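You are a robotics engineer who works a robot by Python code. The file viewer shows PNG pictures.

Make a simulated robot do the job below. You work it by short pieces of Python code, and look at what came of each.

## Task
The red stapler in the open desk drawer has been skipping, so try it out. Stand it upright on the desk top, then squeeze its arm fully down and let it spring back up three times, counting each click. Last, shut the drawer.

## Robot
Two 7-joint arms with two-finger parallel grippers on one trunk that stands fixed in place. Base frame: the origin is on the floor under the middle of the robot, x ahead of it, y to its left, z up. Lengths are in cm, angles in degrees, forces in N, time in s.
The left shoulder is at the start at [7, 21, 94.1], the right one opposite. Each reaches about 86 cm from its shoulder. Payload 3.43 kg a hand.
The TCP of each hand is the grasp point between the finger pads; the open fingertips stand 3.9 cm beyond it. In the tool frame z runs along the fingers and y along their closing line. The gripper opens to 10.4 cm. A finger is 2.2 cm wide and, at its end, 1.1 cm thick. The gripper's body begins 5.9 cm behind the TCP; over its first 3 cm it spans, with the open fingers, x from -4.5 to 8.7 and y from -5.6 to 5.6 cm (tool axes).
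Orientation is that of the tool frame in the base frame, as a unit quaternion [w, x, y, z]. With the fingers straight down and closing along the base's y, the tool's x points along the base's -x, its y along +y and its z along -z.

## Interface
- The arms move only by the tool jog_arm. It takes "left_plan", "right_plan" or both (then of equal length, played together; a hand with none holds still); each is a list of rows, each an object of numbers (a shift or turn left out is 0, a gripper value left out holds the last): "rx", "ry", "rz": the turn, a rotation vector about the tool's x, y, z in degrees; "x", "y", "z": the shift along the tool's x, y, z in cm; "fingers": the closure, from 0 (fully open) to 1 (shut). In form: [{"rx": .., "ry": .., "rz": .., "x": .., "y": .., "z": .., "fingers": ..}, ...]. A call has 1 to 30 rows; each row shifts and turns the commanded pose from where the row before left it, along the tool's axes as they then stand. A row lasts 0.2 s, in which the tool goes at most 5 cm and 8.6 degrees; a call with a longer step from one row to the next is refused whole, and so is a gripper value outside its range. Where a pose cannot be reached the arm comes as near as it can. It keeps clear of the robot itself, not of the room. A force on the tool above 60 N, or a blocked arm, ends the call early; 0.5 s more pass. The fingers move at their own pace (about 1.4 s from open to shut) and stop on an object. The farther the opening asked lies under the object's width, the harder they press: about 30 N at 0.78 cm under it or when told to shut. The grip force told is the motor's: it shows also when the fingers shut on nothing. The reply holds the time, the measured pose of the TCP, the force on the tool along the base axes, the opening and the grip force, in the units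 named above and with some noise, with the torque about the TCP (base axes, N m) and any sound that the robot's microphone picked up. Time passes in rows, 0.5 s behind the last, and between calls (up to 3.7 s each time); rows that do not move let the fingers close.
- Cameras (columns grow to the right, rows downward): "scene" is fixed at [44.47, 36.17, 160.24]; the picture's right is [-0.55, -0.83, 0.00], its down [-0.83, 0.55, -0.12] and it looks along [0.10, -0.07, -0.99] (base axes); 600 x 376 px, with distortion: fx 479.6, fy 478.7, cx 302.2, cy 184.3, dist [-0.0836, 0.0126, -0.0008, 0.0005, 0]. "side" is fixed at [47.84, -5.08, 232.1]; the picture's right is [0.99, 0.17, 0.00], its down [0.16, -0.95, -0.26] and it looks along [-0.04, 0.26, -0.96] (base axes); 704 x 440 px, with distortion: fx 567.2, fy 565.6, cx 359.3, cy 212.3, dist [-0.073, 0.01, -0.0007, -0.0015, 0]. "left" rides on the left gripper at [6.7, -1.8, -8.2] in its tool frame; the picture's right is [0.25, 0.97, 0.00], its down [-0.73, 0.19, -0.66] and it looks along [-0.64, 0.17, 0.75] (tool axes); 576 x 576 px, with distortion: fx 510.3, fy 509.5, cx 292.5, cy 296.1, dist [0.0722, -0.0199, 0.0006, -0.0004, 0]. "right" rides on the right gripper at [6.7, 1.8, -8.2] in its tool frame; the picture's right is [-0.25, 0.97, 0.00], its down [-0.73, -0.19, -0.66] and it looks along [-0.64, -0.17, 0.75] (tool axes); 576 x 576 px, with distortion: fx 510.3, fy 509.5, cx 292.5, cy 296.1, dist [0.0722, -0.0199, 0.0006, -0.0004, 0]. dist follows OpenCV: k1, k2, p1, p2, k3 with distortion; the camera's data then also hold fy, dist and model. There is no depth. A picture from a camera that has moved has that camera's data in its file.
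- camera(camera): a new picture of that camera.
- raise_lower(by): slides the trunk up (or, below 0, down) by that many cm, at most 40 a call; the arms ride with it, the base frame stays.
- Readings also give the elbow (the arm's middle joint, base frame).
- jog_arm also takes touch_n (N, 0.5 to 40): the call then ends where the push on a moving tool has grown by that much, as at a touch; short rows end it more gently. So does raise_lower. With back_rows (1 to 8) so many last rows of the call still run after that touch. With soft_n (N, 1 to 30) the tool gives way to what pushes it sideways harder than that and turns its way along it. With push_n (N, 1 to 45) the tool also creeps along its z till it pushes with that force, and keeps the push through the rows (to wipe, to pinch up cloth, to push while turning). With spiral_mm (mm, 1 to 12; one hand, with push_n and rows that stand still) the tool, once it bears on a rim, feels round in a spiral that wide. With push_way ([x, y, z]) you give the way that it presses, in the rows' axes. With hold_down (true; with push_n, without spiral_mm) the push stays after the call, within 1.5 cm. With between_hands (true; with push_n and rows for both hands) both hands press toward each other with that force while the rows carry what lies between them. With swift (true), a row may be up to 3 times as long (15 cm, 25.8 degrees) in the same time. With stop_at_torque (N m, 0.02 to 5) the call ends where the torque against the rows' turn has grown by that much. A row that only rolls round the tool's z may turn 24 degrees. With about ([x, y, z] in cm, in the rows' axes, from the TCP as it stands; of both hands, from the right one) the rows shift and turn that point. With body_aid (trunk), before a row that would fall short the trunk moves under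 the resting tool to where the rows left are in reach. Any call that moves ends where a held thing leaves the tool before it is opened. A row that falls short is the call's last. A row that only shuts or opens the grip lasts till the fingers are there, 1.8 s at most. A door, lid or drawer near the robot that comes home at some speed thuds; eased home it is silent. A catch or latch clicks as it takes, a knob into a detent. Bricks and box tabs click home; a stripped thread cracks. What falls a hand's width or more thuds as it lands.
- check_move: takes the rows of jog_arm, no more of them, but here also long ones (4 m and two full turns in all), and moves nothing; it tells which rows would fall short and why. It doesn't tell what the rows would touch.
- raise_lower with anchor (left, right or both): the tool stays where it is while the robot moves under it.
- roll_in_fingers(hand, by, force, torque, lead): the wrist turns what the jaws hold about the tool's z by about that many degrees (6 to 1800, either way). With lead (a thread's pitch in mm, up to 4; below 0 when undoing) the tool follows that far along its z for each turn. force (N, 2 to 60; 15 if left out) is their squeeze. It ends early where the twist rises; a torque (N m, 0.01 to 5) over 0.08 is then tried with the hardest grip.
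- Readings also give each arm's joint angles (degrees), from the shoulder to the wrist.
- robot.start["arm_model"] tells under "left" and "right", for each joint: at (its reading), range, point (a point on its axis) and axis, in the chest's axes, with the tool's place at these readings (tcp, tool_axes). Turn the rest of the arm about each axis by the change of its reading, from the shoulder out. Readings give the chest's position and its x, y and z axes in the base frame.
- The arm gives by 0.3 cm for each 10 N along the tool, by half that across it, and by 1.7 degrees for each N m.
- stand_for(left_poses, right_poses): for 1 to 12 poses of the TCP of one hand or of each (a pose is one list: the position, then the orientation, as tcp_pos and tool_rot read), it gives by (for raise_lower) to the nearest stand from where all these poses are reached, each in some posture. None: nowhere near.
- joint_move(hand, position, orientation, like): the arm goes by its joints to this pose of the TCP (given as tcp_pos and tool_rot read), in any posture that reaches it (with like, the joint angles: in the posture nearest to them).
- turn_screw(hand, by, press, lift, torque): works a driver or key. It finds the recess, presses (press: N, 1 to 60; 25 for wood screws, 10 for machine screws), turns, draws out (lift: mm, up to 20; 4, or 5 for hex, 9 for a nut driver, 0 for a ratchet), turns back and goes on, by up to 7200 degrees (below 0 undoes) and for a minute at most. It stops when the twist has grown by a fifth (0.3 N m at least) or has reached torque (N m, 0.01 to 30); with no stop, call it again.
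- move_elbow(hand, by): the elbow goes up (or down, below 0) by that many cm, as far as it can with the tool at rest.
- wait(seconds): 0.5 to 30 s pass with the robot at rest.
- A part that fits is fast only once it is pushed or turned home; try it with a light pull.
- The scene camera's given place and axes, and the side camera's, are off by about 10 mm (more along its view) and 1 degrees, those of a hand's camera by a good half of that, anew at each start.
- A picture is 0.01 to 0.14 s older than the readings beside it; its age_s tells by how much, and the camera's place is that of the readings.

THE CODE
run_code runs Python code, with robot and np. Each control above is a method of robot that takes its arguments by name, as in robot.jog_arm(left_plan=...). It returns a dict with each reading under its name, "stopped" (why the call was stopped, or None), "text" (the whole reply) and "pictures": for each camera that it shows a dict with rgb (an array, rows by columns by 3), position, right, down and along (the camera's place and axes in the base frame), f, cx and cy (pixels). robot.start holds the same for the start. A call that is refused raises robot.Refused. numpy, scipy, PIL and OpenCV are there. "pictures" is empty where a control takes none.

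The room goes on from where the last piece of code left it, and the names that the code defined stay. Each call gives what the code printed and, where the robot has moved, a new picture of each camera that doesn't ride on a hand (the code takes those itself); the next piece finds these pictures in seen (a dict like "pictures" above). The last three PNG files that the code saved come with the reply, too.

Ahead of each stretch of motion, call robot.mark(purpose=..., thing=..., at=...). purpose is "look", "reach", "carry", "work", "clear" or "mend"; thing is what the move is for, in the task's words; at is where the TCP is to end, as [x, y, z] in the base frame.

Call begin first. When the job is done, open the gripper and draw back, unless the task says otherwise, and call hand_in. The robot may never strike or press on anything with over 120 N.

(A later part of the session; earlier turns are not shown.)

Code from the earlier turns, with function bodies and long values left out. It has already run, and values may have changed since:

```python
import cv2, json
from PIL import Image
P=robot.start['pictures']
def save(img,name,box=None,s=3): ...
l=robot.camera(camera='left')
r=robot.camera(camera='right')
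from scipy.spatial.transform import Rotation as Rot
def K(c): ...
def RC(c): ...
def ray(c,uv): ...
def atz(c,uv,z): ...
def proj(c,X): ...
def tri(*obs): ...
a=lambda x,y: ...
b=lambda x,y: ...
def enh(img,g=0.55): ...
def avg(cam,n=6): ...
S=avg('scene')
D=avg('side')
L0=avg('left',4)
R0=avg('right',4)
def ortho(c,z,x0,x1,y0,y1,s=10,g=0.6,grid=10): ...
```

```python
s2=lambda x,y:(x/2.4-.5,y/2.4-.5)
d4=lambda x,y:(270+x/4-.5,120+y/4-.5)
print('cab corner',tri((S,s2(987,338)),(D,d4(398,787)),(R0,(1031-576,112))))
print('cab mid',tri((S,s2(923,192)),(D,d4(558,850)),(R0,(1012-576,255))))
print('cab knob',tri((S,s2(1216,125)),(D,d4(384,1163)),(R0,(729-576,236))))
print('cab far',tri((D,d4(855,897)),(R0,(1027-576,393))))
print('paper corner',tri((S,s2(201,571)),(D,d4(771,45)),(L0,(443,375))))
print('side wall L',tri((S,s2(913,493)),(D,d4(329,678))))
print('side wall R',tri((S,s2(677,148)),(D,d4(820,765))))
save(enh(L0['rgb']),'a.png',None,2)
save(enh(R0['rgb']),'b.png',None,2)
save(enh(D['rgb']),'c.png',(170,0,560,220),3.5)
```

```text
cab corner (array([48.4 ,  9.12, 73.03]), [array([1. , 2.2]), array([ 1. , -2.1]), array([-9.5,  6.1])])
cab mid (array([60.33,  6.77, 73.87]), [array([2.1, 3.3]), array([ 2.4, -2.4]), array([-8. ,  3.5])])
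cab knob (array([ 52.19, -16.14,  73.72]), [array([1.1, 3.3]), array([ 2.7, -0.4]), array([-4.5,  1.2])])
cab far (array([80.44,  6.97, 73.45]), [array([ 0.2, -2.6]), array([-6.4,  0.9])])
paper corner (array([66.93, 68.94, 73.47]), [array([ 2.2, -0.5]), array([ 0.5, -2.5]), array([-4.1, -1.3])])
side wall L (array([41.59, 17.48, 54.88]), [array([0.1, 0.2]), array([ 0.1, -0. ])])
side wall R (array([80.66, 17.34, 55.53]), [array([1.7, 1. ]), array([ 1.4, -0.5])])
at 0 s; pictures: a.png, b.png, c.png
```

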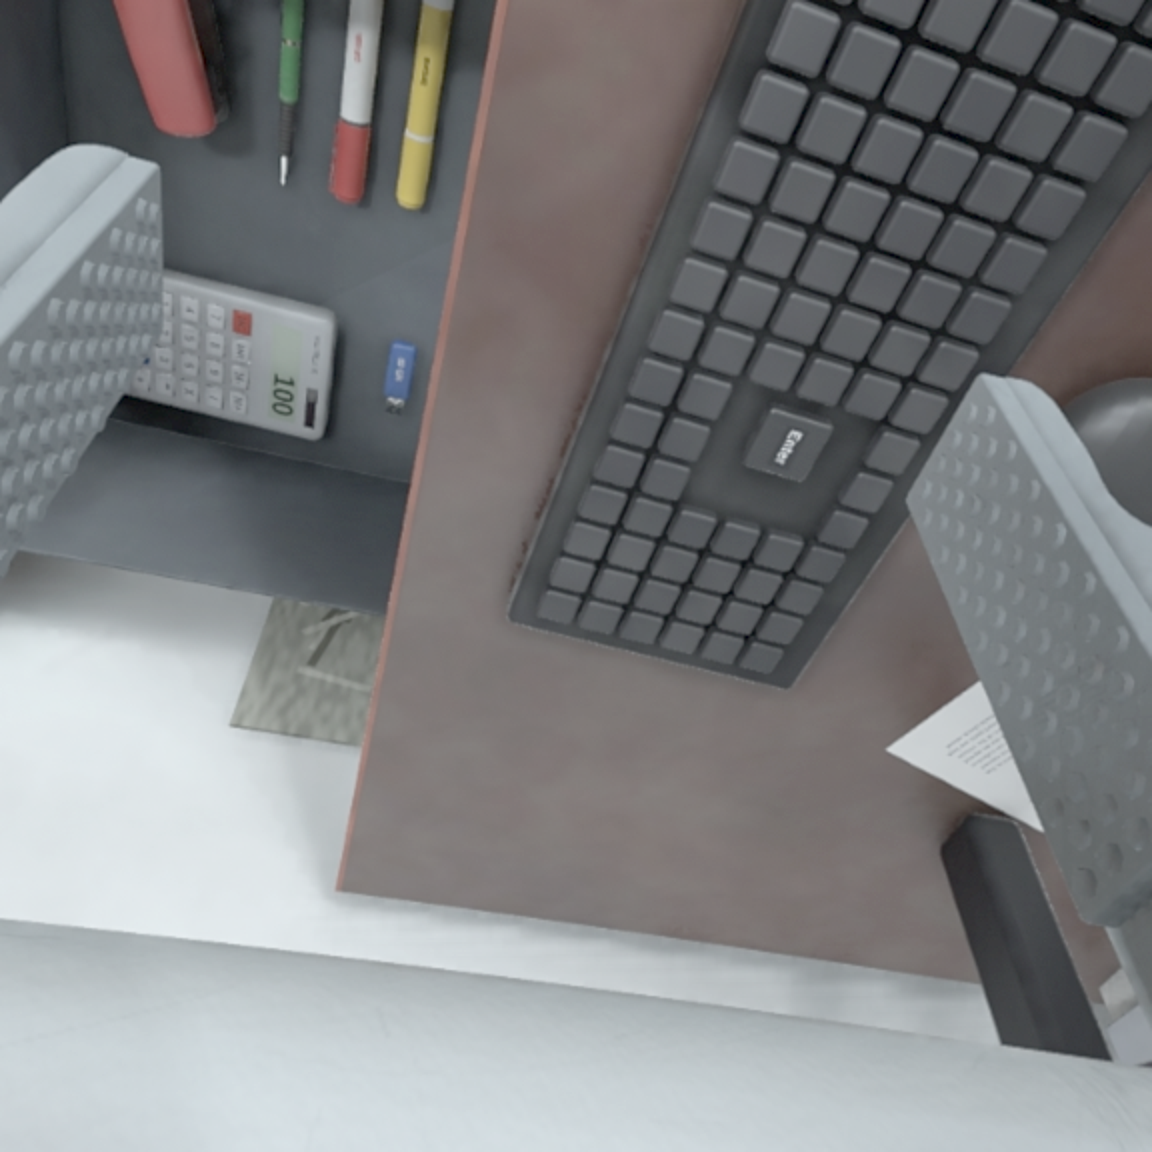

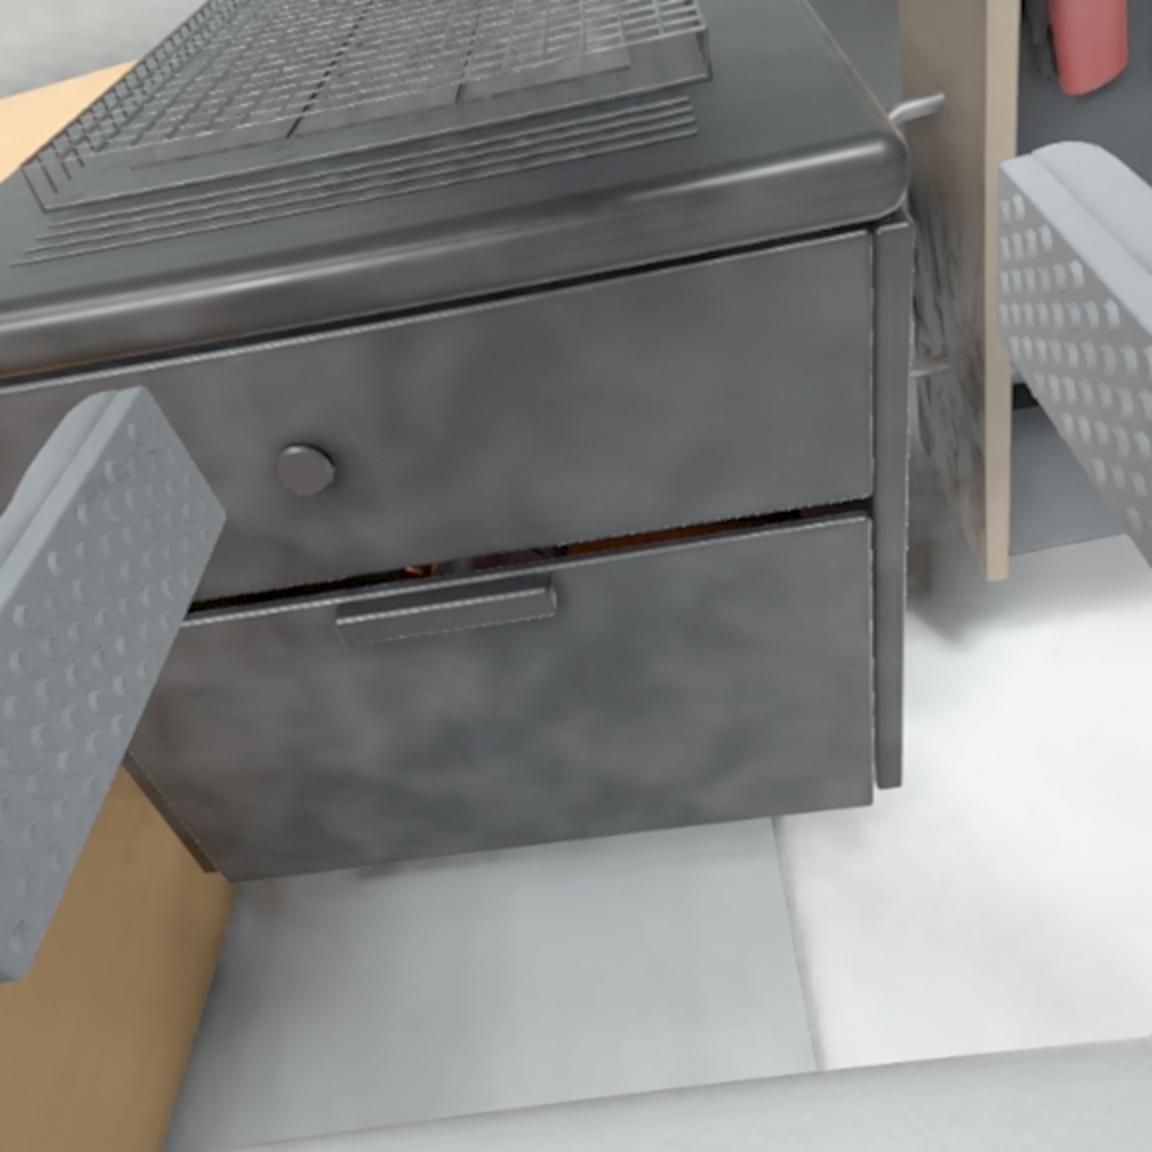

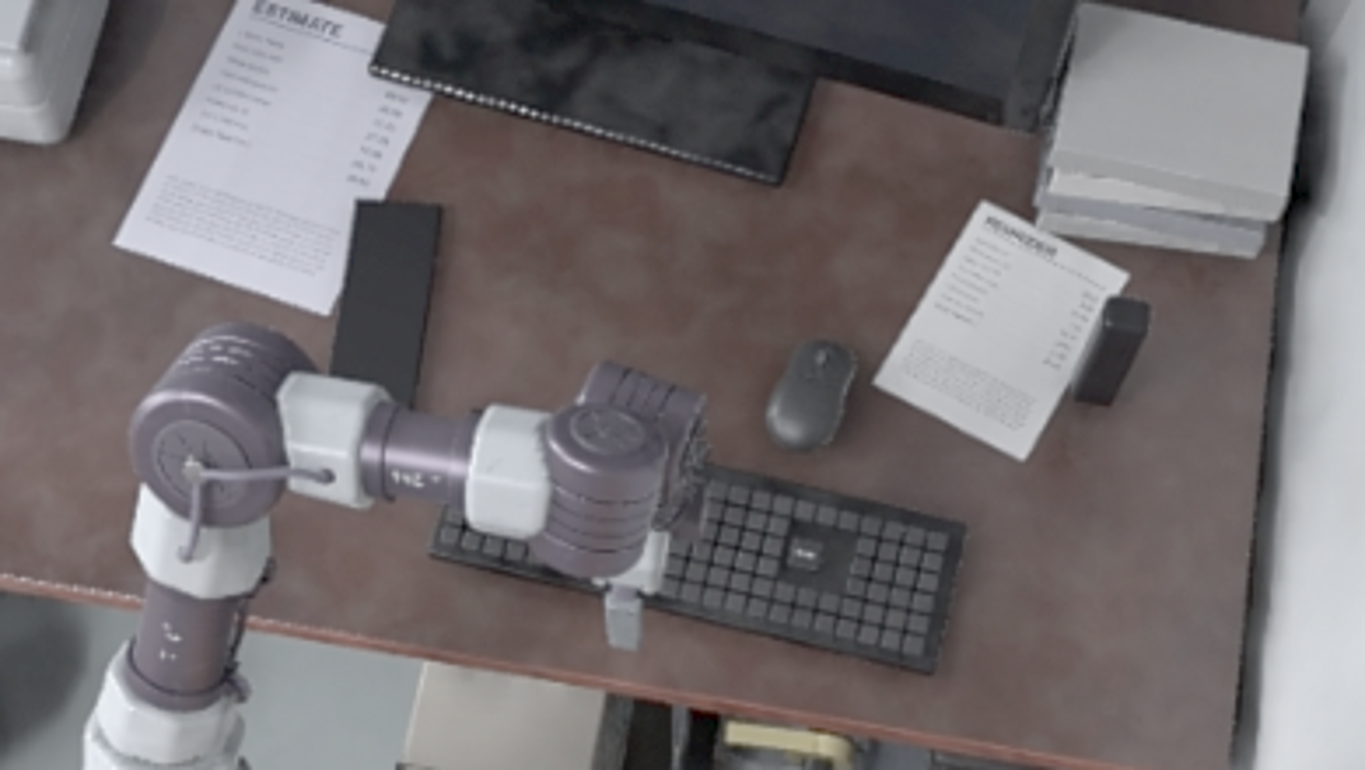

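```python
from scipy.optimize import least_squares
AM=robot.start['arm_model']
st=robot.camera(camera='scene'); print(st.keys())
last=dict(robot.start)
def q2R(q): return Rot.from_quat([q[1],q[2],q[3],q[0]]).as_matrix()
def R2q(R):
    q=Rot.from_matrix(R).as_quat(); return [float(q[3]),float(q[0]),float(q[1]),float(q[2])]
def rod(ax,t):
    Kx=np.array([[0,-ax[2],ax[1]],[ax[2],0,-ax[0]],[-ax[1],ax[0],0]])
    return np.eye(3)+np.sin(t)*Kx+(1-np.cos(t))*Kx@Kx
def fk(h,q,cz=None):
    m=AM[h]; R=np.array(last['chest axes']).T; t=np.array(last['chest position'],float)
    if cz is not None: t[2]=cz
    pts=[];axs=[]
    for i in range(7):
        p=np.array(m['point'][i]);ax=np.array(m['axis'][i]);ax=ax/np.linalg.norm(ax)
        pts.append(R@p+t);axs.append(R@ax)
        Ri=rod(ax,np.radians(q[i]-m['at'][i])); t=t+R@(p-Ri@p); R=R@Ri
    return R@np.array(m['tcp'])+t, R@np.array(m['tool_axes']).T, np.array(pts),np.array(axs)
for h in ['left','right']:
    p,R,pts,_=fk(h,last[h+'_joint angles']);print(p,R.round(3),pts.round(1))
def ik(h,p,R,q0,cz=None,w=0.002,marg=2):
    rg=np.array(AM[h]['range']);lo=rg[:,0]+marg;hi=rg[:,1]-marg
    q0=np.clip(np.array(q0,float),lo+1e-3,hi-1e-3)
    def f(q):
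        pp,RR,_,_=fk(h,q,cz)
        return np.r_[pp-p,30*Rot.from_matrix(RR@R.T).as_rotvec(),w*(q-q0)]
    s=least_squares(f,q0,bounds=(lo,hi),max_nfev=60)
    return s.x,np.linalg.norm(s.fun[:6])
Rd=np.diag([-1.,1,-1])
Rz=lambda a:Rot.from_euler('z',a,degrees=True).as_matrix()
Ry=lambda a:Rot.from_euler('y',a,degrees=True).as_matrix()
Rx=lambda a:Rot.from_euler('x',a,degrees=True).as_matrix()
rng=np.random.default_rng(0)
def allik(h,p,R,cz=None,n=25):
    rg=np.array(AM[h]['range']);out=[]
    for i in range(n):
        q,e=ik(h,np.array(p,float),R,last[h+'_joint angles'] if i==0 else rng.uniform(rg[:,0],rg[:,1]),cz)
        if e<0.1 and all(np.abs(q-o).max()>20 for o in out): out.append(q)
    return out
np.set_printoptions(suppress=True,linewidth=170,precision=2)
for h in ['left','right']:
  for yaw in [13,193]:
    print(h,yaw)
    for q in allik(h,[51,24.5,44],Rz(yaw)@Rd,n=15):
        pts=fk(h,q)[2];print(q.round(0),pts[3].round(0),pts[4].round(0))
```

```text
dict_keys(['stopped', 'text', 'taken', 'pictures'])
[ 37.53932066  45.35640737 100.36043908] [[-1.    -0.002  0.003]
 [-0.002  1.    -0.001]
 [-0.003 -0.001 -1.   ]] [[  7.   13.8  94.1]
 [  7.   20.9  94.1]
 [  8.1  26.8 102.9]
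 [ 13.7  40.1 123.3]
 [ 36.2  39.2 124.6]
 [ 37.5  45.4 120.3]
 [ 37.5  45.4 114.8]]
[ 37.46039388   0.25304033 102.07706253] [[-1.    -0.001  0.002]
 [-0.001  1.     0.001]
 [-0.002  0.001 -1.   ]] [[  7.  -13.9  94.1]
 [  7.  -21.   94.1]
 [ 10.5 -21.7 104.1]
 [ 20.1 -20.6 127.2]
 [ 30.5  -0.7 125. ]
 [ 37.4   0.2 122. ]
 [ 37.4   0.2 116.5]]
left 13
[  87.  -13.  145.   80.   34.    5. -148.] [42. 14. 90.] [50. 25. 71.]
[ 49.  30. -58.  67. -82. -34. 127.] [32. 37. 74.] [53. 28. 70.]
left 193
[ 49.  30. -58.  67. -82. -34. -53.] [32. 37. 74.] [53. 28. 70.]
[  27.    6.  -19.   69.   77. -104.  132.] [26. 23. 64.] [47. 18. 62.]
[  19.    0.   10.   81.  -17. -101. -160.] [21. 22. 62.] [44. 25. 63.]
[  87.   22. -145.   80.  -34.    5.  -15.] [40. 33. 90.] [50. 24. 71.]
[ 86. -15. 142.  79.  37.   4.  34.] [42. 14. 89.] [50. 25. 72.]
[  19.    4.   -5.   81.   27. -101.  170.] [22. 23. 62.] [44. 22. 63.]
[ 62.  33. -88.  72. -69. -17. -42.] [35. 38. 80.] [52. 26. 71.]
right 13
right 193
at 0 s; pictures: none, as the robot has not moved
```

```python
from scipy.spatial.transform import Slerp
def pose(h,st=None):
    st=st or last
    return np.array(st[h+'_tcp_pos'],float),q2R(st[h+'_tool_rot'])
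def rows_from(p0,R0,poses,fing=None):
    rows=[]
    for i,(p,R) in enumerate(poses):
        d=R0.T@(p-p0); rv=Rot.from_matrix(R0.T@R).as_rotvec(degrees=True)
        row=dict(x=float(d[0]),y=float(d[1]),z=float(d[2]),rx=float(rv[0]),ry=float(rv[1]),rz=float(rv[2]))
        if fing is not None:
            f=fing[i] if hasattr(fing,'__len__') else fing
            if f is not None: row['fingers']=float(f)
        rows.append(row);p0,R0=p,R
    return rows
def line(p0,R0,p1,R1,step=3.5,astep=7,n=None):
    p1=np.array(p1,float)
    ang=np.degrees(Rot.from_matrix(R0.T@R1).magnitude())
    n=n or int(max(1,np.ceil(np.linalg.norm(p1-p0)/step),np.ceil(ang/astep)))
    sl=Slerp([0,1],Rot.from_matrix([R0,R1]))
    return [(p0+(p1-p0)*t,sl(t).as_matrix()) for t in np.arange(1,n+1)/n]
p0,Rr0=pose('left')
for yaw in [13,193]:
    ps=[(np.array([50,26,78.]),Rz(yaw)@Rd),(np.array([52,25,45.]),Rz(yaw)@Rd)]
    c=robot.check_move(left_plan=rows_from(p0,Rr0,ps));print(c)
    q=np.array(last['left_joint angles'])
    for p,R in line(p0,Rr0,*ps[0],n=8)+line(*ps[0],*ps[1],n=6):
        q,e=ik('left',p,R,q,marg=0.1);pts=fk('left',q)[2];print(p.round(0),q.round(0),round(e,2),pts[3].round(0))
print(atz(D,(220+630/7-.5,280+585/7-.5),112),atz(D,(220+690/7-.5,280+190/7-.5),112),atz(D,(220+540/7-.5,280+540/7-.5),112),atz(D,(220+720/7-.5,280+560/7-.5),112),atz(D,(220+805/7-.5,280+410/7-.5),112))
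```

```text
{'stopped': None, 'text': 'left hand would fall short: row 2 (row 2: joint 1, 2 at its end (1 is at the shoulder); short by 19.8 cm and 0.0 degrees; another posture of the arm reaches the last pose; with body_aid the robot looks for a place from which the rows are in reach)', 'left hand would fall short': 'row 2 (row 2: joint 1, 2 at its end (1 is at the shoulder); short by 19.8 cm and 0.0 degrees; another posture of the arm reaches the last pose; with body_aid the robot looks for a place from which the rows are in reach)', 'pictures': {}}
[39. 43. 97.] [-10. 143.  14.  96. -80.  52. 114.] 0.0 [ 15.  42. 122.]
[41. 41. 95.] [-13. 141.  19. 101. -76.  48. 125.] 0.0 [ 16.  42. 121.]
[42. 38. 92.] [-18. 140.  23. 104. -72.  44. 135.] 0.0 [ 18.  43. 120.]
[44. 36. 89.] [-23. 140.  27. 107. -68.  41. 144.] 0.0 [ 21.  43. 119.]
[45. 33. 86.] [-29. 141.  30. 108. -65.  38. 152.] 0.0 [ 23.  42. 118.]
[47. 31. 84.] [-34. 143.  33. 108. -61.  34. 158.] 0.0 [ 26.  41. 117.]
[48. 28. 81.] [-40. 146.  36. 107. -58.  31. 164.] 0.0 [ 28.  39. 116.]
[50. 26. 78.] [-48. 147.  42. 105. -60.  28. 167.] 0.0 [ 31.  39. 113.]
[50. 26. 72.] [-55. 147.  41. 105. -56.  21. 169.] 0.0 [ 34.  39. 110.]
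[51. 26. 67.] [-63. 147.  42. 103. -54.  15. 168.] 0.0 [ 36.  39. 106.]
[51. 26. 62.] [-66. 147.  36. 104. -45.  10. 168.] 1.97 [ 36.  39. 104.]
[51. 25. 56.] [-66. 147.  27. 106. -33.   7. 168.] 5.56 [ 36.  39. 104.]
[52. 25. 50.] [-66. 147.  20. 107. -25.   4. 168.] 9.76 [ 36.  39. 104.]
[52. 25. 45.] [-66. 147.  16. 108. -20.   2. 167.] 14.36 [ 36.  40. 104.]
{'stopped': None, 'text': 'left hand would fall short: row 2 (row 2: joint 1, 2 at its end (1 is at the shoulder); short by 19.8 cm and 0.0 degrees; another posture of the arm reaches the last pose; with body_aid the robot looks for a place from which the rows are in reach)', 'left hand would fall short': 'row 2 (row 2: joint 1, 2 at its end (1 is at the shoulder); short by 19.8 cm and 0.0 degrees; another posture of the arm reaches the last pose; with body_aid the robot looks for a place from which the rows are in reach)', 'pictures': {}}
[39. 43. 97.] [ -9. 145.  11.  96. -77.  53.  93.] 0.0 [ 15.  41. 123.]
[41. 41. 95.] [-12. 144.  14. 102. -70.  50.  82.] 0.0 [ 16.  41. 122.]
[42. 38. 92.] [-16. 144.  16. 105. -64.  47.  70.] 0.0 [ 18.  41. 122.]
[44. 36. 89.] [-20. 145.  18. 108. -58.  44.  57.] 0.0 [ 20.  40. 121.]
[45. 33. 86.] [-25. 147.  20. 109. -53.  40.  42.] 0.0 [ 22.  39. 120.]
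[47. 31. 84.] [-32. 147.  26. 109. -53.  36.  25.] 0.0 [ 25.  39. 119.]
[48. 28. 81.] [-39. 147.  33. 108. -56.  32.   7.] 0.0 [ 28.  39. 116.]
[50. 26. 78.] [-48. 147.  42. 105. -60.  28. -13.] 0.0 [ 31.  39. 113.]
[50. 26. 72.] [-55. 147.  41. 105. -56.  21. -11.] 0.0 [ 34.  39. 110.]
[51. 26. 67.] [-63. 147.  42. 103. -54.  15. -12.] 0.0 [ 36.  39. 106.]
[51. 26. 62.] [-66. 147.  36. 104. -45.  10. -12.] 1.97 [ 36.  39. 104.]
[51. 25. 56.] [-66. 147.  27. 106. -33.   7. -12.] 5.56 [ 36.  39. 104.]
[52. 25. 50.] [-66. 147.  20. 107. -25.   4. -12.] 9.76 [ 36.  39. 104.]
[52. 25. 45.] [-66. 147.  16. 108. -20.   2. -13.] 14.36 [ 36.  40. 104.]
[ 37.69  -6.38 112.  ] [ 37.25   5.32 112.  ] [ 34.83  -5.57 112.  ] [ 40.16  -5.22 112.  ] [ 41.84  -0.5  112.  ]
at 0 s; pictures: scene, side
```

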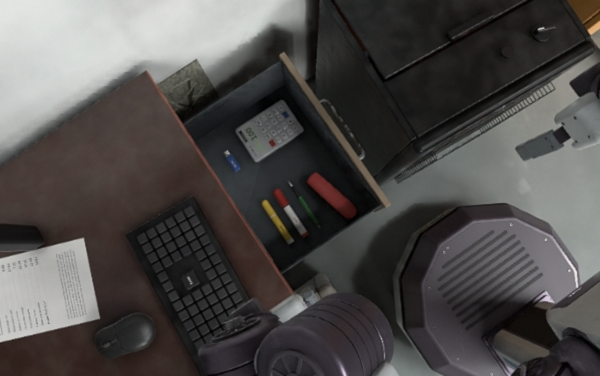

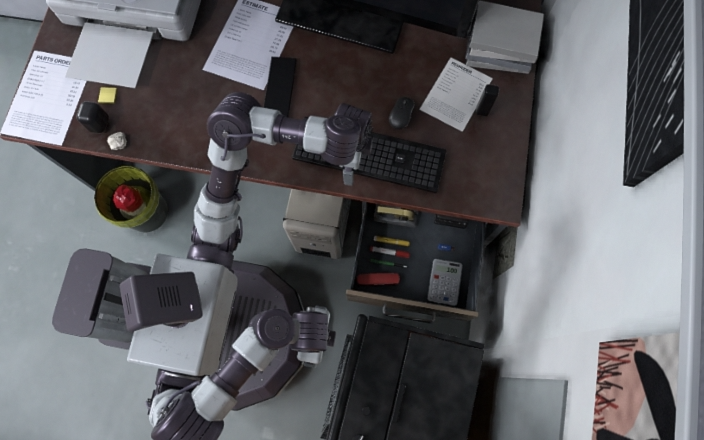

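```python
def draw_arm(c,h,q,box,s,name,cz=None):
    im=np.array(Image.fromarray(enh(c['rgb'])).crop(box).resize((int((box[2]-box[0])*s),int((box[3]-box[1])*s)),Image.BICUBIC))
    p,R,pts,axs=fk(h,q,cz)
    T=lambda X:tuple(((proj(c,X)[0]+.5-np.array(box[:2]))*s).astype(int).tolist())
    for i in range(7):
        cv2.line(im,T(pts[i]-5*axs[i]),T(pts[i]+5*axs[i]),(255,255,0),1);cv2.circle(im,T(pts[i]),4,(255,0,0),-1);cv2.putText(im,str(i+1),T(pts[i]),0,.7,(0,255,0),2)
    for i in [3,4]:
      u=np.cross(axs[i],[1,0,0]);u/=np.linalg.norm(u);v=np.cross(axs[i],u)
      for sg in [-5,5]:
        for t in np.linspace(0,6.28,40): cv2.circle(im,T(pts[i]+sg*axs[i]+4.7*(u*np.cos(t)+v*np.sin(t))),1,(0,255,255),-1)
    Image.fromarray(im).save(name)
draw_arm(D,'left',last['left_joint angles'],(170,70,400,290),4.5,'a.png')
def deskclear(h,q,cz):
    p,R,pts,axs=fk(h,q,cz);out=[]
    for i in [3,4,5]:
        u=np.cross(axs[i],[1,0.1,0]);u/=np.linalg.norm(u);v=np.cross(axs[i],u)
        X=np.array([pts[i]+sg*axs[i]+5*(u*np.cos(t)+v*np.sin(t)) for sg in [-5.5,0,5.5] for t in np.linspace(0,6.28,24)])
        out.append(np.hypot(np.maximum(42-X[:,1],0),np.maximum(X[:,2]-73.5,0)).min())
    X=np.linspace(pts[3],pts[4],12);out.append(np.hypot(np.maximum(42-X[:,1],0),np.maximum(X[:,2]-73.5,0)).min()-4.5)
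    return np.round(out,1)
for cz in [72,69,66]:
  for roll in [0,8]:
    q,e=ik('left',np.array([51,24.8,44.7]),Rz(13)@Rx(-roll)@Rz(180)@Rd,[-55,147,41,105,-56,21,-11],cz,marg=0.5)
    print(cz,roll,q.round(0),round(e,2),fk('left',q,cz)[2][3:6].round(0).tolist(),deskclear('left',q,cz))
```

```text
72 0 [-65. 146.  47. 102. -57.  14. -12.] 0.11 [[36.0, 39.0, 83.0], [49.0, 24.0, 72.0], [51.0, 25.0, 65.0]] [ 4.  11.1 10.   5. ]
72 8 [-63. 143.  42. 104. -47.  16. -14.] 0.0 [[34.0, 41.0, 83.0], [48.0, 28.0, 72.0], [50.0, 28.0, 64.0]] [3.  7.4 7.3 3.7]
69 0 [-62. 146.  47. 103. -60.  17. -12.] 0.0 [[35.0, 39.0, 82.0], [49.0, 24.0, 72.0], [51.0, 25.0, 65.0]] [ 3.2 11.4 10.1  4.2]
69 8 [-59. 142.  42. 104. -50.  19. -13.] 0.0 [[33.0, 41.0, 82.0], [48.0, 27.0, 72.0], [50.0, 28.0, 64.0]] [2.  7.7 7.3 3. ]
66 0 [-58. 146.  48. 103. -62.  21. -12.] 0.0 [[34.0, 39.0, 81.0], [49.0, 24.0, 72.0], [51.0, 25.0, 65.0]] [ 1.9 11.6 10.1  3.3]
66 8 [-55. 142.  43. 105. -52.  22. -13.] 0.0 [[32.0, 41.0, 81.0], [48.0, 27.0, 72.0], [50.0, 28.0, 64.0]] [1.1 7.8 7.3 2.2]
at 0 s; pictures: a.png
```

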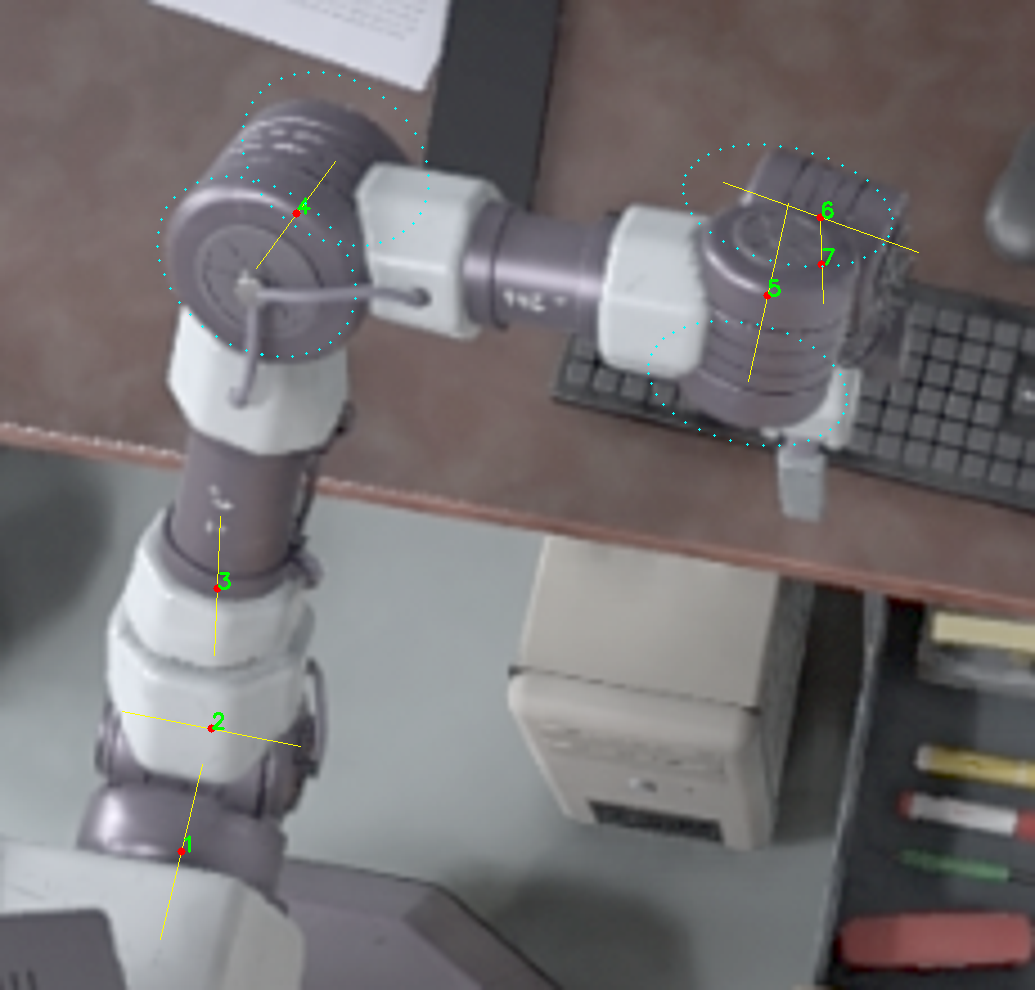

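```python
qs=np.array(last['left_joint angles'])
Rg=Rz(193)@Rd
q=np.array([87,22,-140,80,-34,5,-15.])
for z in [44.7,55,65,75,85]:
    q,e=ik('left',np.array([52,25,z]),Rg,q,marg=5);print(z,q.round(0),round(e,2),fk('left',q)[2][3].round(0),deskclear('left',q,None))
qA=q.copy()
print('joint line')
for t in np.linspace(0,1,11):
    qq=qs+(qA-qs)*t;p,R,pts,_=fk('left',qq);print(round(t,1),p.round(0),R[:,2].round(2),pts[3].round(0),pts[4].round(0))
for tgt,yaw in [([30,72,78],193),([30,72,78],240),([5,53,78],270),([68,52,78],220)]:
    print(tgt,yaw);q=qA.copy()
    for p,R in line(np.array([52,25,85.]),Rg,np.array(tgt)+[0,0,7],Rz(yaw)@Rd,n=5)+[(np.array(tgt,float),Rz(yaw)@Rd)]:
        q,e=ik('left',p,R,q,marg=1);print(p.round(0),q.round(0),round(e,2),fk('left',q)[2][3].round(0))
```

```text
44.7 [  86.   24. -142.   78.  -37.    7.  -18.] 0.0 [40. 33. 90.] [11.  10.3  9.7 10.5]
55 [ 101.   28. -141.   92.  -44.    8.  -14.] 0.0 [39. 36. 98.] [17.8 13.2  9.9 14.9]
65 [ 114.   30. -139.   99.  -51.   15.  -12.] 0.0 [ 37.  37. 105.] [24.5 20.5 13.1 21.4]
75 [ 126.   31. -137.  101.  -58.   26.  -13.] 0.0 [ 34.  37. 111.] [30.6 28.2 20.2 29.3]
85 [ 137.   28. -137.   96.  -65.   38.  -18.] 0.0 [ 31.  36. 116.] [35.9 35.6 29.1 37.5]
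joint line
0.0 [ 38.  45. 100.] [ 0. -0. -1.] [ 14.  40. 123.] [ 36.  39. 125.]
0.1 [32. 52. 97.] [ 0.12 -0.17 -0.98] [  7.  46. 119.] [ 29.  50. 122.]
0.2 [29. 55. 90.] [ 0.21 -0.35 -0.91] [  3.  51. 112.] [ 24.  58. 115.]
0.3 [30. 53. 83.] [ 0.25 -0.52 -0.82] [  2.  55. 104.] [ 24.  61. 106.]
0.4 [34. 49. 77.] [ 0.21 -0.67 -0.71] [ 6. 56. 98.] [28. 61. 98.]
0.5 [38. 42. 73.] [ 0.11 -0.76 -0.64] [12. 56. 93.] [34. 57. 93.]
0.6 [43. 34. 73.] [-0.02 -0.77 -0.64] [19. 55. 92.] [41. 50. 93.]
0.7 [46. 28. 74.] [-0.14 -0.69 -0.71] [25. 51. 95.] [46. 43. 95.]
0.8 [48. 24. 76.] [-0.19 -0.53 -0.83] [ 30.  47. 101.] [ 49.  35. 100.]
0.9 [50. 23. 79.] [-0.14 -0.29 -0.95] [ 32.  42. 108.] [ 50.  28. 105.]
1.0 [52. 25. 85.] [ 0. -0. -1.] [ 31.  36. 116.] [ 48.  23. 111.]
[30, 72, 78] 193
[48. 34. 85.] [ 145.   40. -145.  102.  -69.   35.  -28.] 0.0 [ 25.  42. 116.]
[43. 44. 85.] [ 150.   54. -146.  100.  -83.   30.  -46.] 0.1 [ 20.  49. 112.]
[39. 53. 85.] [ 147.   63. -146.   90.  -83.   22.  -59.] 7.26 [ 19.  52. 108.]
[34. 63. 85.] [ 140.   68. -146.   63.  -83.   19.  -88.] 11.28 [ 19.  53. 104.]
[30. 72. 85.] [ 130.   68. -146.   30.  -83.   22. -119.] 11.18 [ 20.  53. 102.]
[30. 72. 78.] [ 126.   71. -146.   34.  -83.   24. -117.] 6.57 [ 19.  54. 100.]
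[30, 72, 78] 240
[48. 34. 85.] [ 145.   40. -144.  102.  -70.   35.  -19.] 0.0 [ 25.  43. 116.]
[43. 44. 85.] [ 150.   54. -146.  100.  -83.   30.  -27.] 0.1 [ 20.  49. 112.]
[39. 53. 85.] [ 147.   63. -146.   90.  -83.   22.  -31.] 7.26 [ 19.  52. 108.]
[34. 63. 85.] [ 140.   68. -146.   63.  -83.   19.  -51.] 11.28 [ 19.  53. 104.]
[30. 72. 85.] [ 130.   68. -146.   30.  -83.   22.  -72.] 11.18 [ 20.  53. 102.]
[30. 72. 78.] [ 126.   71. -146.   34.  -83.   24.  -70.] 6.57 [ 19.  54. 100.]
[5, 53, 78] 270
[43. 31. 85.] [ 149.   44. -139.  117.  -70.   33.    0.] 0.0 [ 23.  44. 116.]
[33. 36. 85.] [ 165.   59. -144.  132.  -81.   33.   12.] 0.0 [ 14.  51. 112.]
[24. 42. 85.] [ 169.   61. -146.  143.  -83.   35.   34.] 7.7 [ 13.  51. 112.]
[14. 47. 85.] [ 169.   59. -146.  143.  -83.   41.   50.] 17.53 [ 13.  50. 113.]
[ 5. 53. 85.] [ 169.   56. -146.  143.  -83.   47.   65.] 27.73 [ 13.  50. 114.]
[ 5. 53. 78.] [ 65. 143. -65. 132. -83.  21.  -5.] 0.0 [-16.  45. 107.]
[68, 52, 78] 220
[55. 30. 85.] [ 135.   28. -144.   84.  -66.   42.  -26.] 0.0 [ 31.  36. 115.]
[58. 36. 85.] [ 129.   26. -146.   65.  -73.   46.  -38.] 0.0 [ 34.  35. 113.]
[62. 41. 85.] [ 120.   24. -146.   40.  -83.   49.  -54.] 1.25 [ 37.  34. 108.]
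[65. 47. 85.] [ 115.   25. -146.   29.  -83.   48.  -57.] 4.51 [ 38.  34. 106.]
[68. 52. 85.] [ 113.   28. -146.   26.  -77.   46.  -52.] 8.13 [ 38.  36. 105.]
[68. 52. 78.] [ 106.   28. -146.   24.  -71.   47.  -49.] 6.76 [ 39.  36. 101.]
at 0 s; pictures: none, as the robot has not moved
```

```python
qB=np.array([-48,146,42,105,-60,28,-13.])
for cz in [72,84,94]:
  for tgt,yaw in [([30,72,78],220),([5,53,78],270),([68,52,78],200)]:
    print(cz,tgt,yaw);q=qB.copy()
    for i,(p,R) in enumerate([(np.array([52,25,85.]),Rg)]+line(np.array([52,25,85.]),Rg,np.array(tgt)+[0,0,7],Rz(yaw)@Rd,n=4)+[(np.array(tgt,float),Rz(yaw)@Rd)]):
        q,e=ik('left',p,R,q,cz,marg=.5)
        if i in(0,2,4,5):print('  ',p.round(0),q.round(0),round(e,2),fk('left',q,cz)[2][3].round(0))
```

```text
72 [30, 72, 78] 220
   [52. 25. 85.] [-26. 146.  53.  89. -83.  48. -31.] 9.03 [22. 38. 99.]
   [41. 48. 85.] [ -8. 146.   7.  80. -83.  56. -58.] 5.58 [ 14.  40. 101.]
   [30. 72. 85.] [-31. 137. -59.  20. -22. 111. -48.] 0.01 [21. 47. 92.]
   [30. 72. 78.] [-25. 142. -53.  46. -31.  89. -52.] 0.0 [20. 45. 95.]
72 [5, 53, 78] 270
   [52. 25. 85.] [-26. 146.  53.  89. -83.  48. -31.] 9.03 [22. 38. 99.]
   [28. 39. 85.] [ 14. 146.  12. 111. -83.  62. -11.] 4.16 [  3.  40. 102.]
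   [ 5. 53. 85.] [ 32. 146. -39. 100. -83.  49. -21.] 14.74 [-6. 42. 97.]
   [ 5. 53. 78.] [ 37. 146. -42. 109. -83.  45. -16.] 9.79 [-8. 42. 96.]
72 [68, 52, 78] 200
   [52. 25. 85.] [-26. 146.  53.  89. -83.  48. -31.] 9.03 [22. 38. 99.]
   [60. 38. 85.] [-31. 146.  40.  67. -83.  43. -53.] 11.41 [25. 39. 97.]
   [68. 52. 85.] [-42. 146.  37.  42. -83.  38. -71.] 16.41 [29. 39. 93.]
   [68. 52. 78.] [-47. 146.  35.  41. -80.  41. -69.] 13.48 [31. 39. 91.]
84 [30, 72, 78] 220
   [52. 25. 85.] [-39. 146.  57.  92. -83.  40. -27.] 3.47 [ 28.  38. 107.]
   [41. 48. 85.] [-16. 139.  12.  86. -83.  48. -52.] 0.0 [ 17.  44. 110.]
   [30. 72. 85.] [-28. 138. -42.  45. -58.  81. -74.] 0.0 [ 21.  46. 105.]
   [30. 72. 78.] [-22. 132. -32.  56. -60.  63. -69.] 0.0 [ 18.  49. 104.]
84 [5, 53, 78] 270
   [52. 25. 85.] [-39. 146.  57.  92. -83.  40. -27.] 3.47 [ 28.  38. 107.]
   [28. 39. 85.] [ 10. 133.  17. 125. -83.  50.   3.] 0.0 [  5.  46. 109.]
   [ 5. 53. 85.] [ 41. 146. -44. 115. -83.  42. -13.] 6.45 [-10.  42. 107.]
   [ 5. 53. 78.] [ 50. 146. -50. 124. -83.  35.  -9.] 2.3 [-14.  42. 104.]
84 [68, 52, 78] 200
   [52. 25. 85.] [-39. 146.  57.  92. -83.  40. -27.] 3.47 [ 28.  38. 107.]
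   [60. 38. 85.] [-43. 146.  43.  65. -83.  39. -53.] 5.79 [ 30.  39. 105.]
   [68. 52. 85.] [-50. 146.  30.  43. -73.  45. -65.] 11.63 [ 32.  39. 102.]
   [68. 52. 78.] [-56. 146.  25.  43. -63.  49. -58.] 9.41 [34. 39. 99.]
94 [30, 72, 78] 220
   [52. 25. 85.] [-52. 146.  62.  93. -83.  31. -24.] 0.14 [ 32.  38. 112.]
   [41. 48. 85.] [-23. 124.  24.  97. -83.  30. -41.] 0.0 [ 18.  50. 112.]
   [30. 72. 85.] [-23. 125. -19.  52. -74.  52. -78.] 0.0 [ 17.  51. 111.]
   [30. 72. 78.] [-20. 117. -16.  60. -70.  41. -72.] 0.0 [ 15.  53. 108.]
94 [5, 53, 78] 270
   [52. 25. 85.] [-52. 146.  62.  93. -83.  31. -24.] 0.14 [ 32.  38. 112.]
   [28. 39. 85.] [  4. 117.  20. 138. -83.  35.  15.] 0.0 [  9.  52. 111.]
   [ 5. 53. 85.] [ 55. 146. -53. 127. -83.  32.  -8.] 0.8 [-15.  43. 112.]
   [ 5. 53. 78.] [ 62. 144. -66. 132. -80.  21.  -5.] 0.0 [-16.  44. 108.]
94 [68, 52, 78] 200
   [52. 25. 85.] [-52. 146.  62.  93. -83.  31. -24.] 0.14 [ 32.  38. 112.]
   [60. 38. 85.] [-56. 146.  49.  61. -83.  34. -54.] 2.21 [ 34.  39. 110.]
   [68. 52. 85.] [-58. 146.  23.  43. -59.  50. -56.] 8.61 [ 34.  40. 108.]
   [68. 52. 78.] [-65. 146.  21.  42. -49.  52. -49.] 7.14 [ 36.  40. 104.]
at 0 s; pictures: none, as the robot has not moved
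```

```python
def upd(r,show=True):
    global last
    last={**last,**{k:v for k,v in r.items() if k!='pictures'}}
    if show: print(r['text'])
    return r
def bez(ctrl,R0,R1,n,ease=0.6,rt=(0,1)):
    from math import comb
    ctrl=np.array(ctrl,float);m=len(ctrl)-1;out=[]
    rv=Rot.from_matrix(R1@R0.T).as_rotvec()
    for u in np.arange(1,n+1)/n:
        t=(1-ease)*u+ease*(3*u*u-2*u**3)
        p=sum(comb(m,i)*t**i*(1-t)**(m-i)*ctrl[i] for i in range(m+1))
        s=np.clip((t-rt[0])/(rt[1]-rt[0]),0,1)
        out.append((p,Rot.from_rotvec(rv*s).as_matrix()@R0))
    return out
def maxstep(rows): return max(np.linalg.norm([r['x'],r['y'],r['z']]) for r in rows),max(np.linalg.norm([r['rx'],r['ry'],r['rz']]) for r in rows)
p0,Rr0=pose('left')
ps=bez([p0,[52,26,98],[52.5,26,79]],Rr0,Rg,27)
rows=rows_from(p0,Rr0,ps,fing=0.33);print(maxstep(rows))
c=robot.check_move(left_plan=rows);print(c['text'])
if 'fall short' not in c['text'] or 'no ' in c['text']:
    robot.mark(purpose='reach',thing='red stapler',at=[51,24.6,44.7])
    upd(robot.jog_arm(left_plan=rows))
    L1=avg('left',3);save(enh(L1['rgb']),'a.png',None,2)
```

```text
(np.float64(1.6564706042118555), np.float64(8.038195711255936))
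every row is in reach
time_s: 6.5
left_tcp_pos: [52.59, 25.99, 79.16]
left_tool_rot: [-0.001, 0.993, 0.115, 0.0]
left_contact_force: [0.6, -0.3, 0.7]
left_torque: [0.0, -0.04, -0.04]
left_opening: 6.99
left_grip_force: 0.1
left_joint angles: [-53.0, 146.5, 51.6, 97.1, -70.4, 27.8, -18.7]
left_elbow: [32.85, 38.63, 111.38]
right_tcp_pos: [37.76, 0.45, 102.04]
right_tool_rot: [-0.001, -0.001, 1.0, -0.001]
right_contact_force: [0.5, -0.1, -0.8]
right_torque: [-0.05, -0.01, 0.0]
right_opening: 10.41
right_grip_force: 0.1
right_joint angles: [160.9, 3.6, -118.0, 97.7, -54.5, 67.0, -171.9]
right_elbow: [19.98, -20.56, 127.32]
left joints allow a turn about the tool's z of: [150.0, -190.0]
trunk travel left (down, up): [-43.5, 50.5]
chest position: [0.26, 0.15, 94.0]
chest axes: [[1.0, 0.0, -0.0035], [0.0, 1.0, -0.0011], [0.0035, 0.0011, 1.0]]
at 6 s; pictures: scene, side, a.png
```

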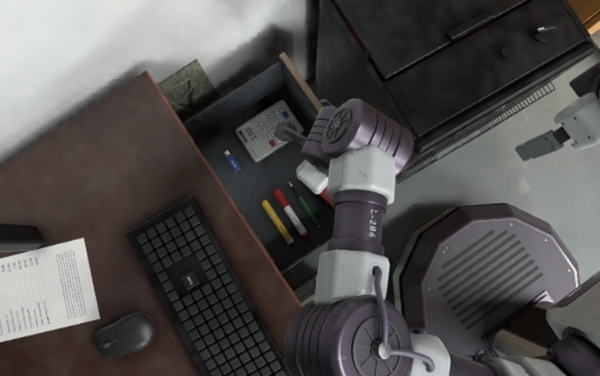

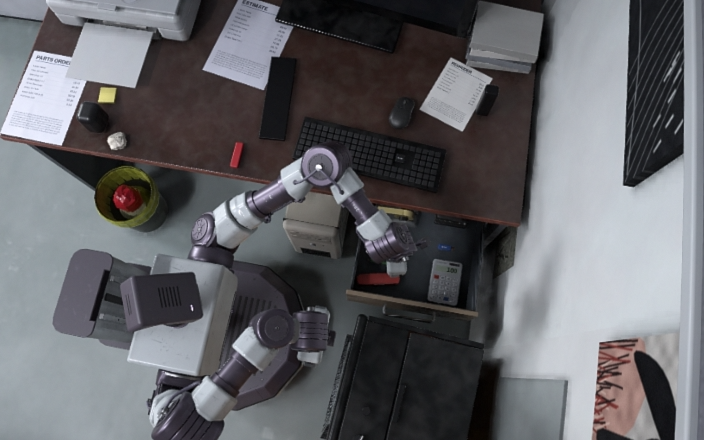

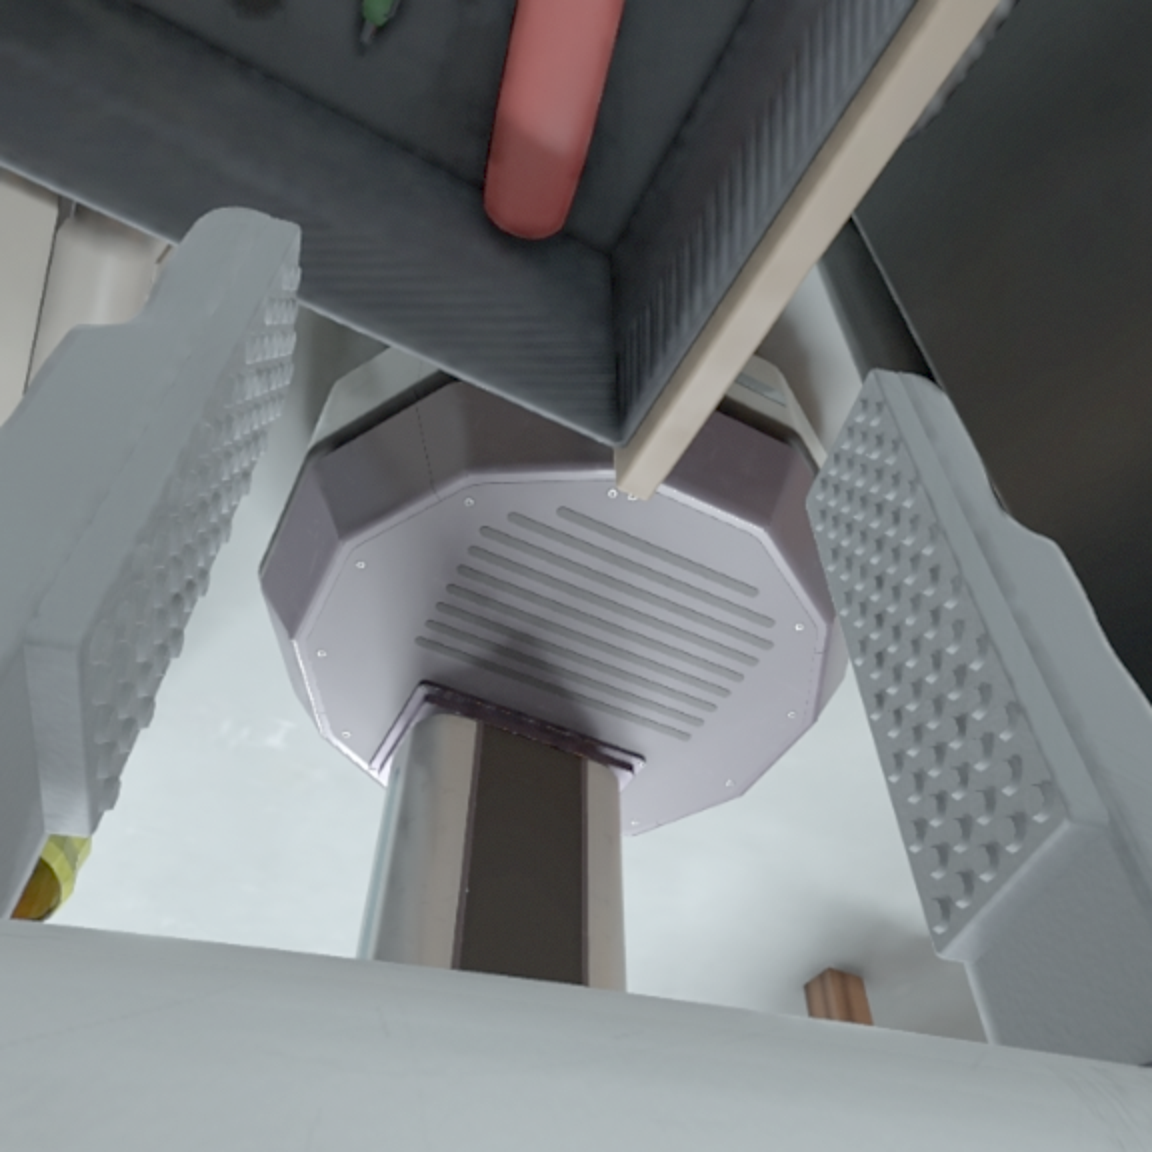

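```python
h2=lambda x,y:(x/2-.5,y/2-.5)
S1=avg('scene',3);D1=avg('side',3)
cams={'S':(S,'S'),'D':(D,'D'),'L0':(L0,'L'),'L1':(L1,'L'),'R0':(R0,'R')}
obs={
'deskc':{'S':s2(352,169),'D':d4(999,418),'L0':h2(338,890)},
'frontR':{'S':s2(676,128),'D':d4(831,776),'R0':h2(997,579)},
'frontL':{'S':s2(931,494),'D':d4(307,687),'L1':h2(633,493)},
'calcred':{'S':s2(654,343.5),'D':d4(666,627),'L0':h2(242,322)},
'usb':{'S':s2(561,392),'D':d4(697,509),'L0':h2(401,371)},
'pentip':{'S':s2(697,440),'D':d4(539,586),'L0':h2(284,167)},
'penback':{'S':s2(767,544),'L1':h2(366,37)},
'yband':{'S':s2(655,519),'D':d4(508,488),'L0':h2(421,138)},
'kbd1':{'S':s2(462,472),'D':d4(666,285),'L0':h2(509,620)},
'kbd2':{'S':s2(303,564),'D':d4(705,119),'L0':h2(790,688)},
'enter':{'S':s2(457,673),'D':d4(520,152),'L0':h2(789,447)},
'paper':{'S':s2(201,571),'D':d4(771,45),'L0':h2(886,750)},
'cabc':{'S':s2(987,338),'D':d4(398,787),'R0':h2(909,223)},
'knob':{'S':s2(1216,125),'D':d4(384,1163),'R0':h2(305,471)},
'wallL':{'S':s2(913,493),'D':d4(329,678),'L1':h2(620,446)},
'screw1':{'S':s2(1227,539),'L1':h2(799,627)},
'screw2':{'S':s2(1310,575),'L1':h2(792,715)},
'screw3':{'S':s2(1366,649),'L1':h2(731,783)},
'screw4':{'S':s2(1065,605),'L1':h2(612,493)},
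'screw5':{'S':s2(1031,690),'L1':h2(469,502)},
'screw6':{'S':s2(1042,785),'L1':h2(360,565)},
'screw7':{'S':s2(1099,861),'L1':h2(322,654)},
'pic':{'S':s2(471,142),'L0':h2(230,725)},
}
def adj(c,v):
    c=dict(c);R=RC(c);U,_,Vt=np.linalg.svd(R);R=U@Vt
    c['position']=c['position']+R@v[:3];R=R@Rot.from_rotvec(v[3:],degrees=True).as_matrix()
    c['right'],c['down'],c['along']=R.T;return c
# hand camera in tool frame
ps0,Rs0=pose('left',robot.start)
LT=dict(L0);LT['position']=Rs0.T@(L0['position']-ps0)
for k in['right','down','along']:LT[k]=Rs0.T@L0[k]
print(LT['position'])
LT['position']=np.array([6.7,-1.8,-8.2])
tips=[(10.37,1,-1,h2(160,163)),(10.37,1,1,h2(980,374)),(10.37,-1,1,h2(907,500)),(6.99,1,-1,h2(300,228)),(6.99,1,1,h2(871,370)),(6.99,-1,1,h2(806,505))]
for o,sx,sy,uv in tips:print(proj(LT,[1.1*sx,sy*o/2,3.9])[0],uv)
def BA():
    names=list(obs);G=['S','D','L','R']
    X0=np.array([tri(*[(cams[c][0],uv) for c,uv in obs[n].items()])[0] for n in names])
    sig={'S':[.7,.7,1.3,.6,.6,.6],'D':[.7,.7,1.3,.6,.6,.6],'L':[.4,.4,.6,.4,.4,.4],'R':[.4,.4,.6,.4,.4,.4]}
    def f(x):
        V={g:x[6*i:6*i+6] for i,g in enumerate(G)};tp=x[24:27];X=x[27:].reshape(-1,3);res=[V[g]/sig[g] for g in G]+[(tp-[1.1,0,3.9])/[.15,.12,.12]]
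        for cn,(c,g) in cams.items():
            idx=[i for i,n in enumerate(names) if cn in obs[n]]
            if idx: res.append(((proj(adj(c,V[g]),X[idx])-np.array([obs[names[i]][cn] for i in idx]))/(0.6 if g in'SD' else 1.2)).ravel())
        lt=adj(LT,V['L'])
        res.append(((proj(lt,[[tp[0]*sx,sy*(o/2+tp[1]),tp[2]] for o,sx,sy,uv in tips])-np.array([t[3] for t in tips]))/3).ravel())
        return np.concatenate(res)
    s=least_squares(f,np.r_[np.zeros(24),1.1,0,3.9,X0.ravel()],loss='soft_l1')
    V={g:s.x[6*i:6*i+6] for i,g in enumerate(G)};print(V,s.x[24:27],np.sqrt(np.mean(s.fun**2)))
    X=dict(zip(names,s.x[27:].reshape(-1,3)))
    for n in names:print(n,X[n])
    return V,X
V,XP=BA()
```

```text
[ 6.8  -1.77 -8.21]
[ 90.06 102.36] (79.5, 81.0)
[490.79 201.31] (489.5, 186.5)
[452.9  264.37] (453.0, 249.5)
[164.24 121.48] (149.5, 113.5)
[432.15 187.54] (435.0, 184.5)
[399.46 252.88] (402.5, 252.0)
{'S': array([ 0.08,  0.1 ,  0.32, -0.28, -0.39,  0.55]), 'D': array([ 0.13, -0.06, -0.4 ,  0.47,  0.18, -0.1 ]), 'L': array([ 0.04,  0.25, -0.  , -0.19,  0.3 ,  0.04]), 'R': array([ 0.2 ,  0.03,  0.59, -0.22,  0.31,  0.29])} [1.08 0.15 3.9 ] 0.6153628721117506
deskc [87.51 43.48 73.66]
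frontR [81.46 17.66 57.82]
frontL [40.54 17.71 57.81]
calcred [68.83 29.77 42.87]
usb [70.2  40.62 41.97]
pentip [58.   31.69 41.88]
penback [45.18 31.79 42.15]
yband [53.79 39.73 42.36]
kbd1 [62.   48.74 75.04]
kbd2 [63.01 62.51 74.9 ]
enter [49.76 56.9  75.95]
paper [67.29 69.85 73.66]
cabc [48.55  9.97 73.06]
knob [ 52.13 -14.95  74.22]
wallL [41.6  18.81 57.  ]
screw1 [ 14.97 -14.4   24.59]
screw2 [  5.82 -20.15  24.79]
screw3 [ -5.17 -20.69  24.66]
screw4 [19.7   6.21 24.57]
screw5 [13.93 15.31 24.62]
screw6 [ 4.32 20.52 24.79]
screw7 [-6.61 20.03 24.79]
pic [90.05 34.11 60.48]
at 6 s; pictures: none, as the robot has not moved
```

```python
A=lambda n:adj(cams[n][0],V[cams[n][1]])
ims=[ortho(A(n),46,38,62,14,34,22,grid=2) for n in ['S','D','L0','L1','R0']]
ims.append(ortho(A('L1'),57,38,62,14,34,22,grid=2))
Image.fromarray(np.vstack([np.hstack(ims[:3]),np.hstack(ims[3:])])).save('a.png')
print('floor corner',atz(A('L1'),h2(610,253),41.4))
print('nose',tri((A('S'),s2(851,521)),(A('D'),d4(345,638)),(A('L1'),h2(524,238))))
print('tail',tri((A('S'),s2(746,422)),(A('D'),d4(520,633)),(A('L0'),h2(187,136)),(A('R0'),h2(1098,88))))
```

```text
floor corner [41.89 19.01 41.4 ]
nose (array([42.43, 23.66, 46.21]), [array([ 0.1, -0.5]), array([-0. ,  0.3]), array([-2.5, -0.1])])
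tail (array([56.58, 26.74, 44.83]), [array([-0.5, -0.1]), array([-0.4,  0.3]), array([0.1, 0.2]), array([ 0.5, -0. ])])
at 6 s; pictures: a.png
```

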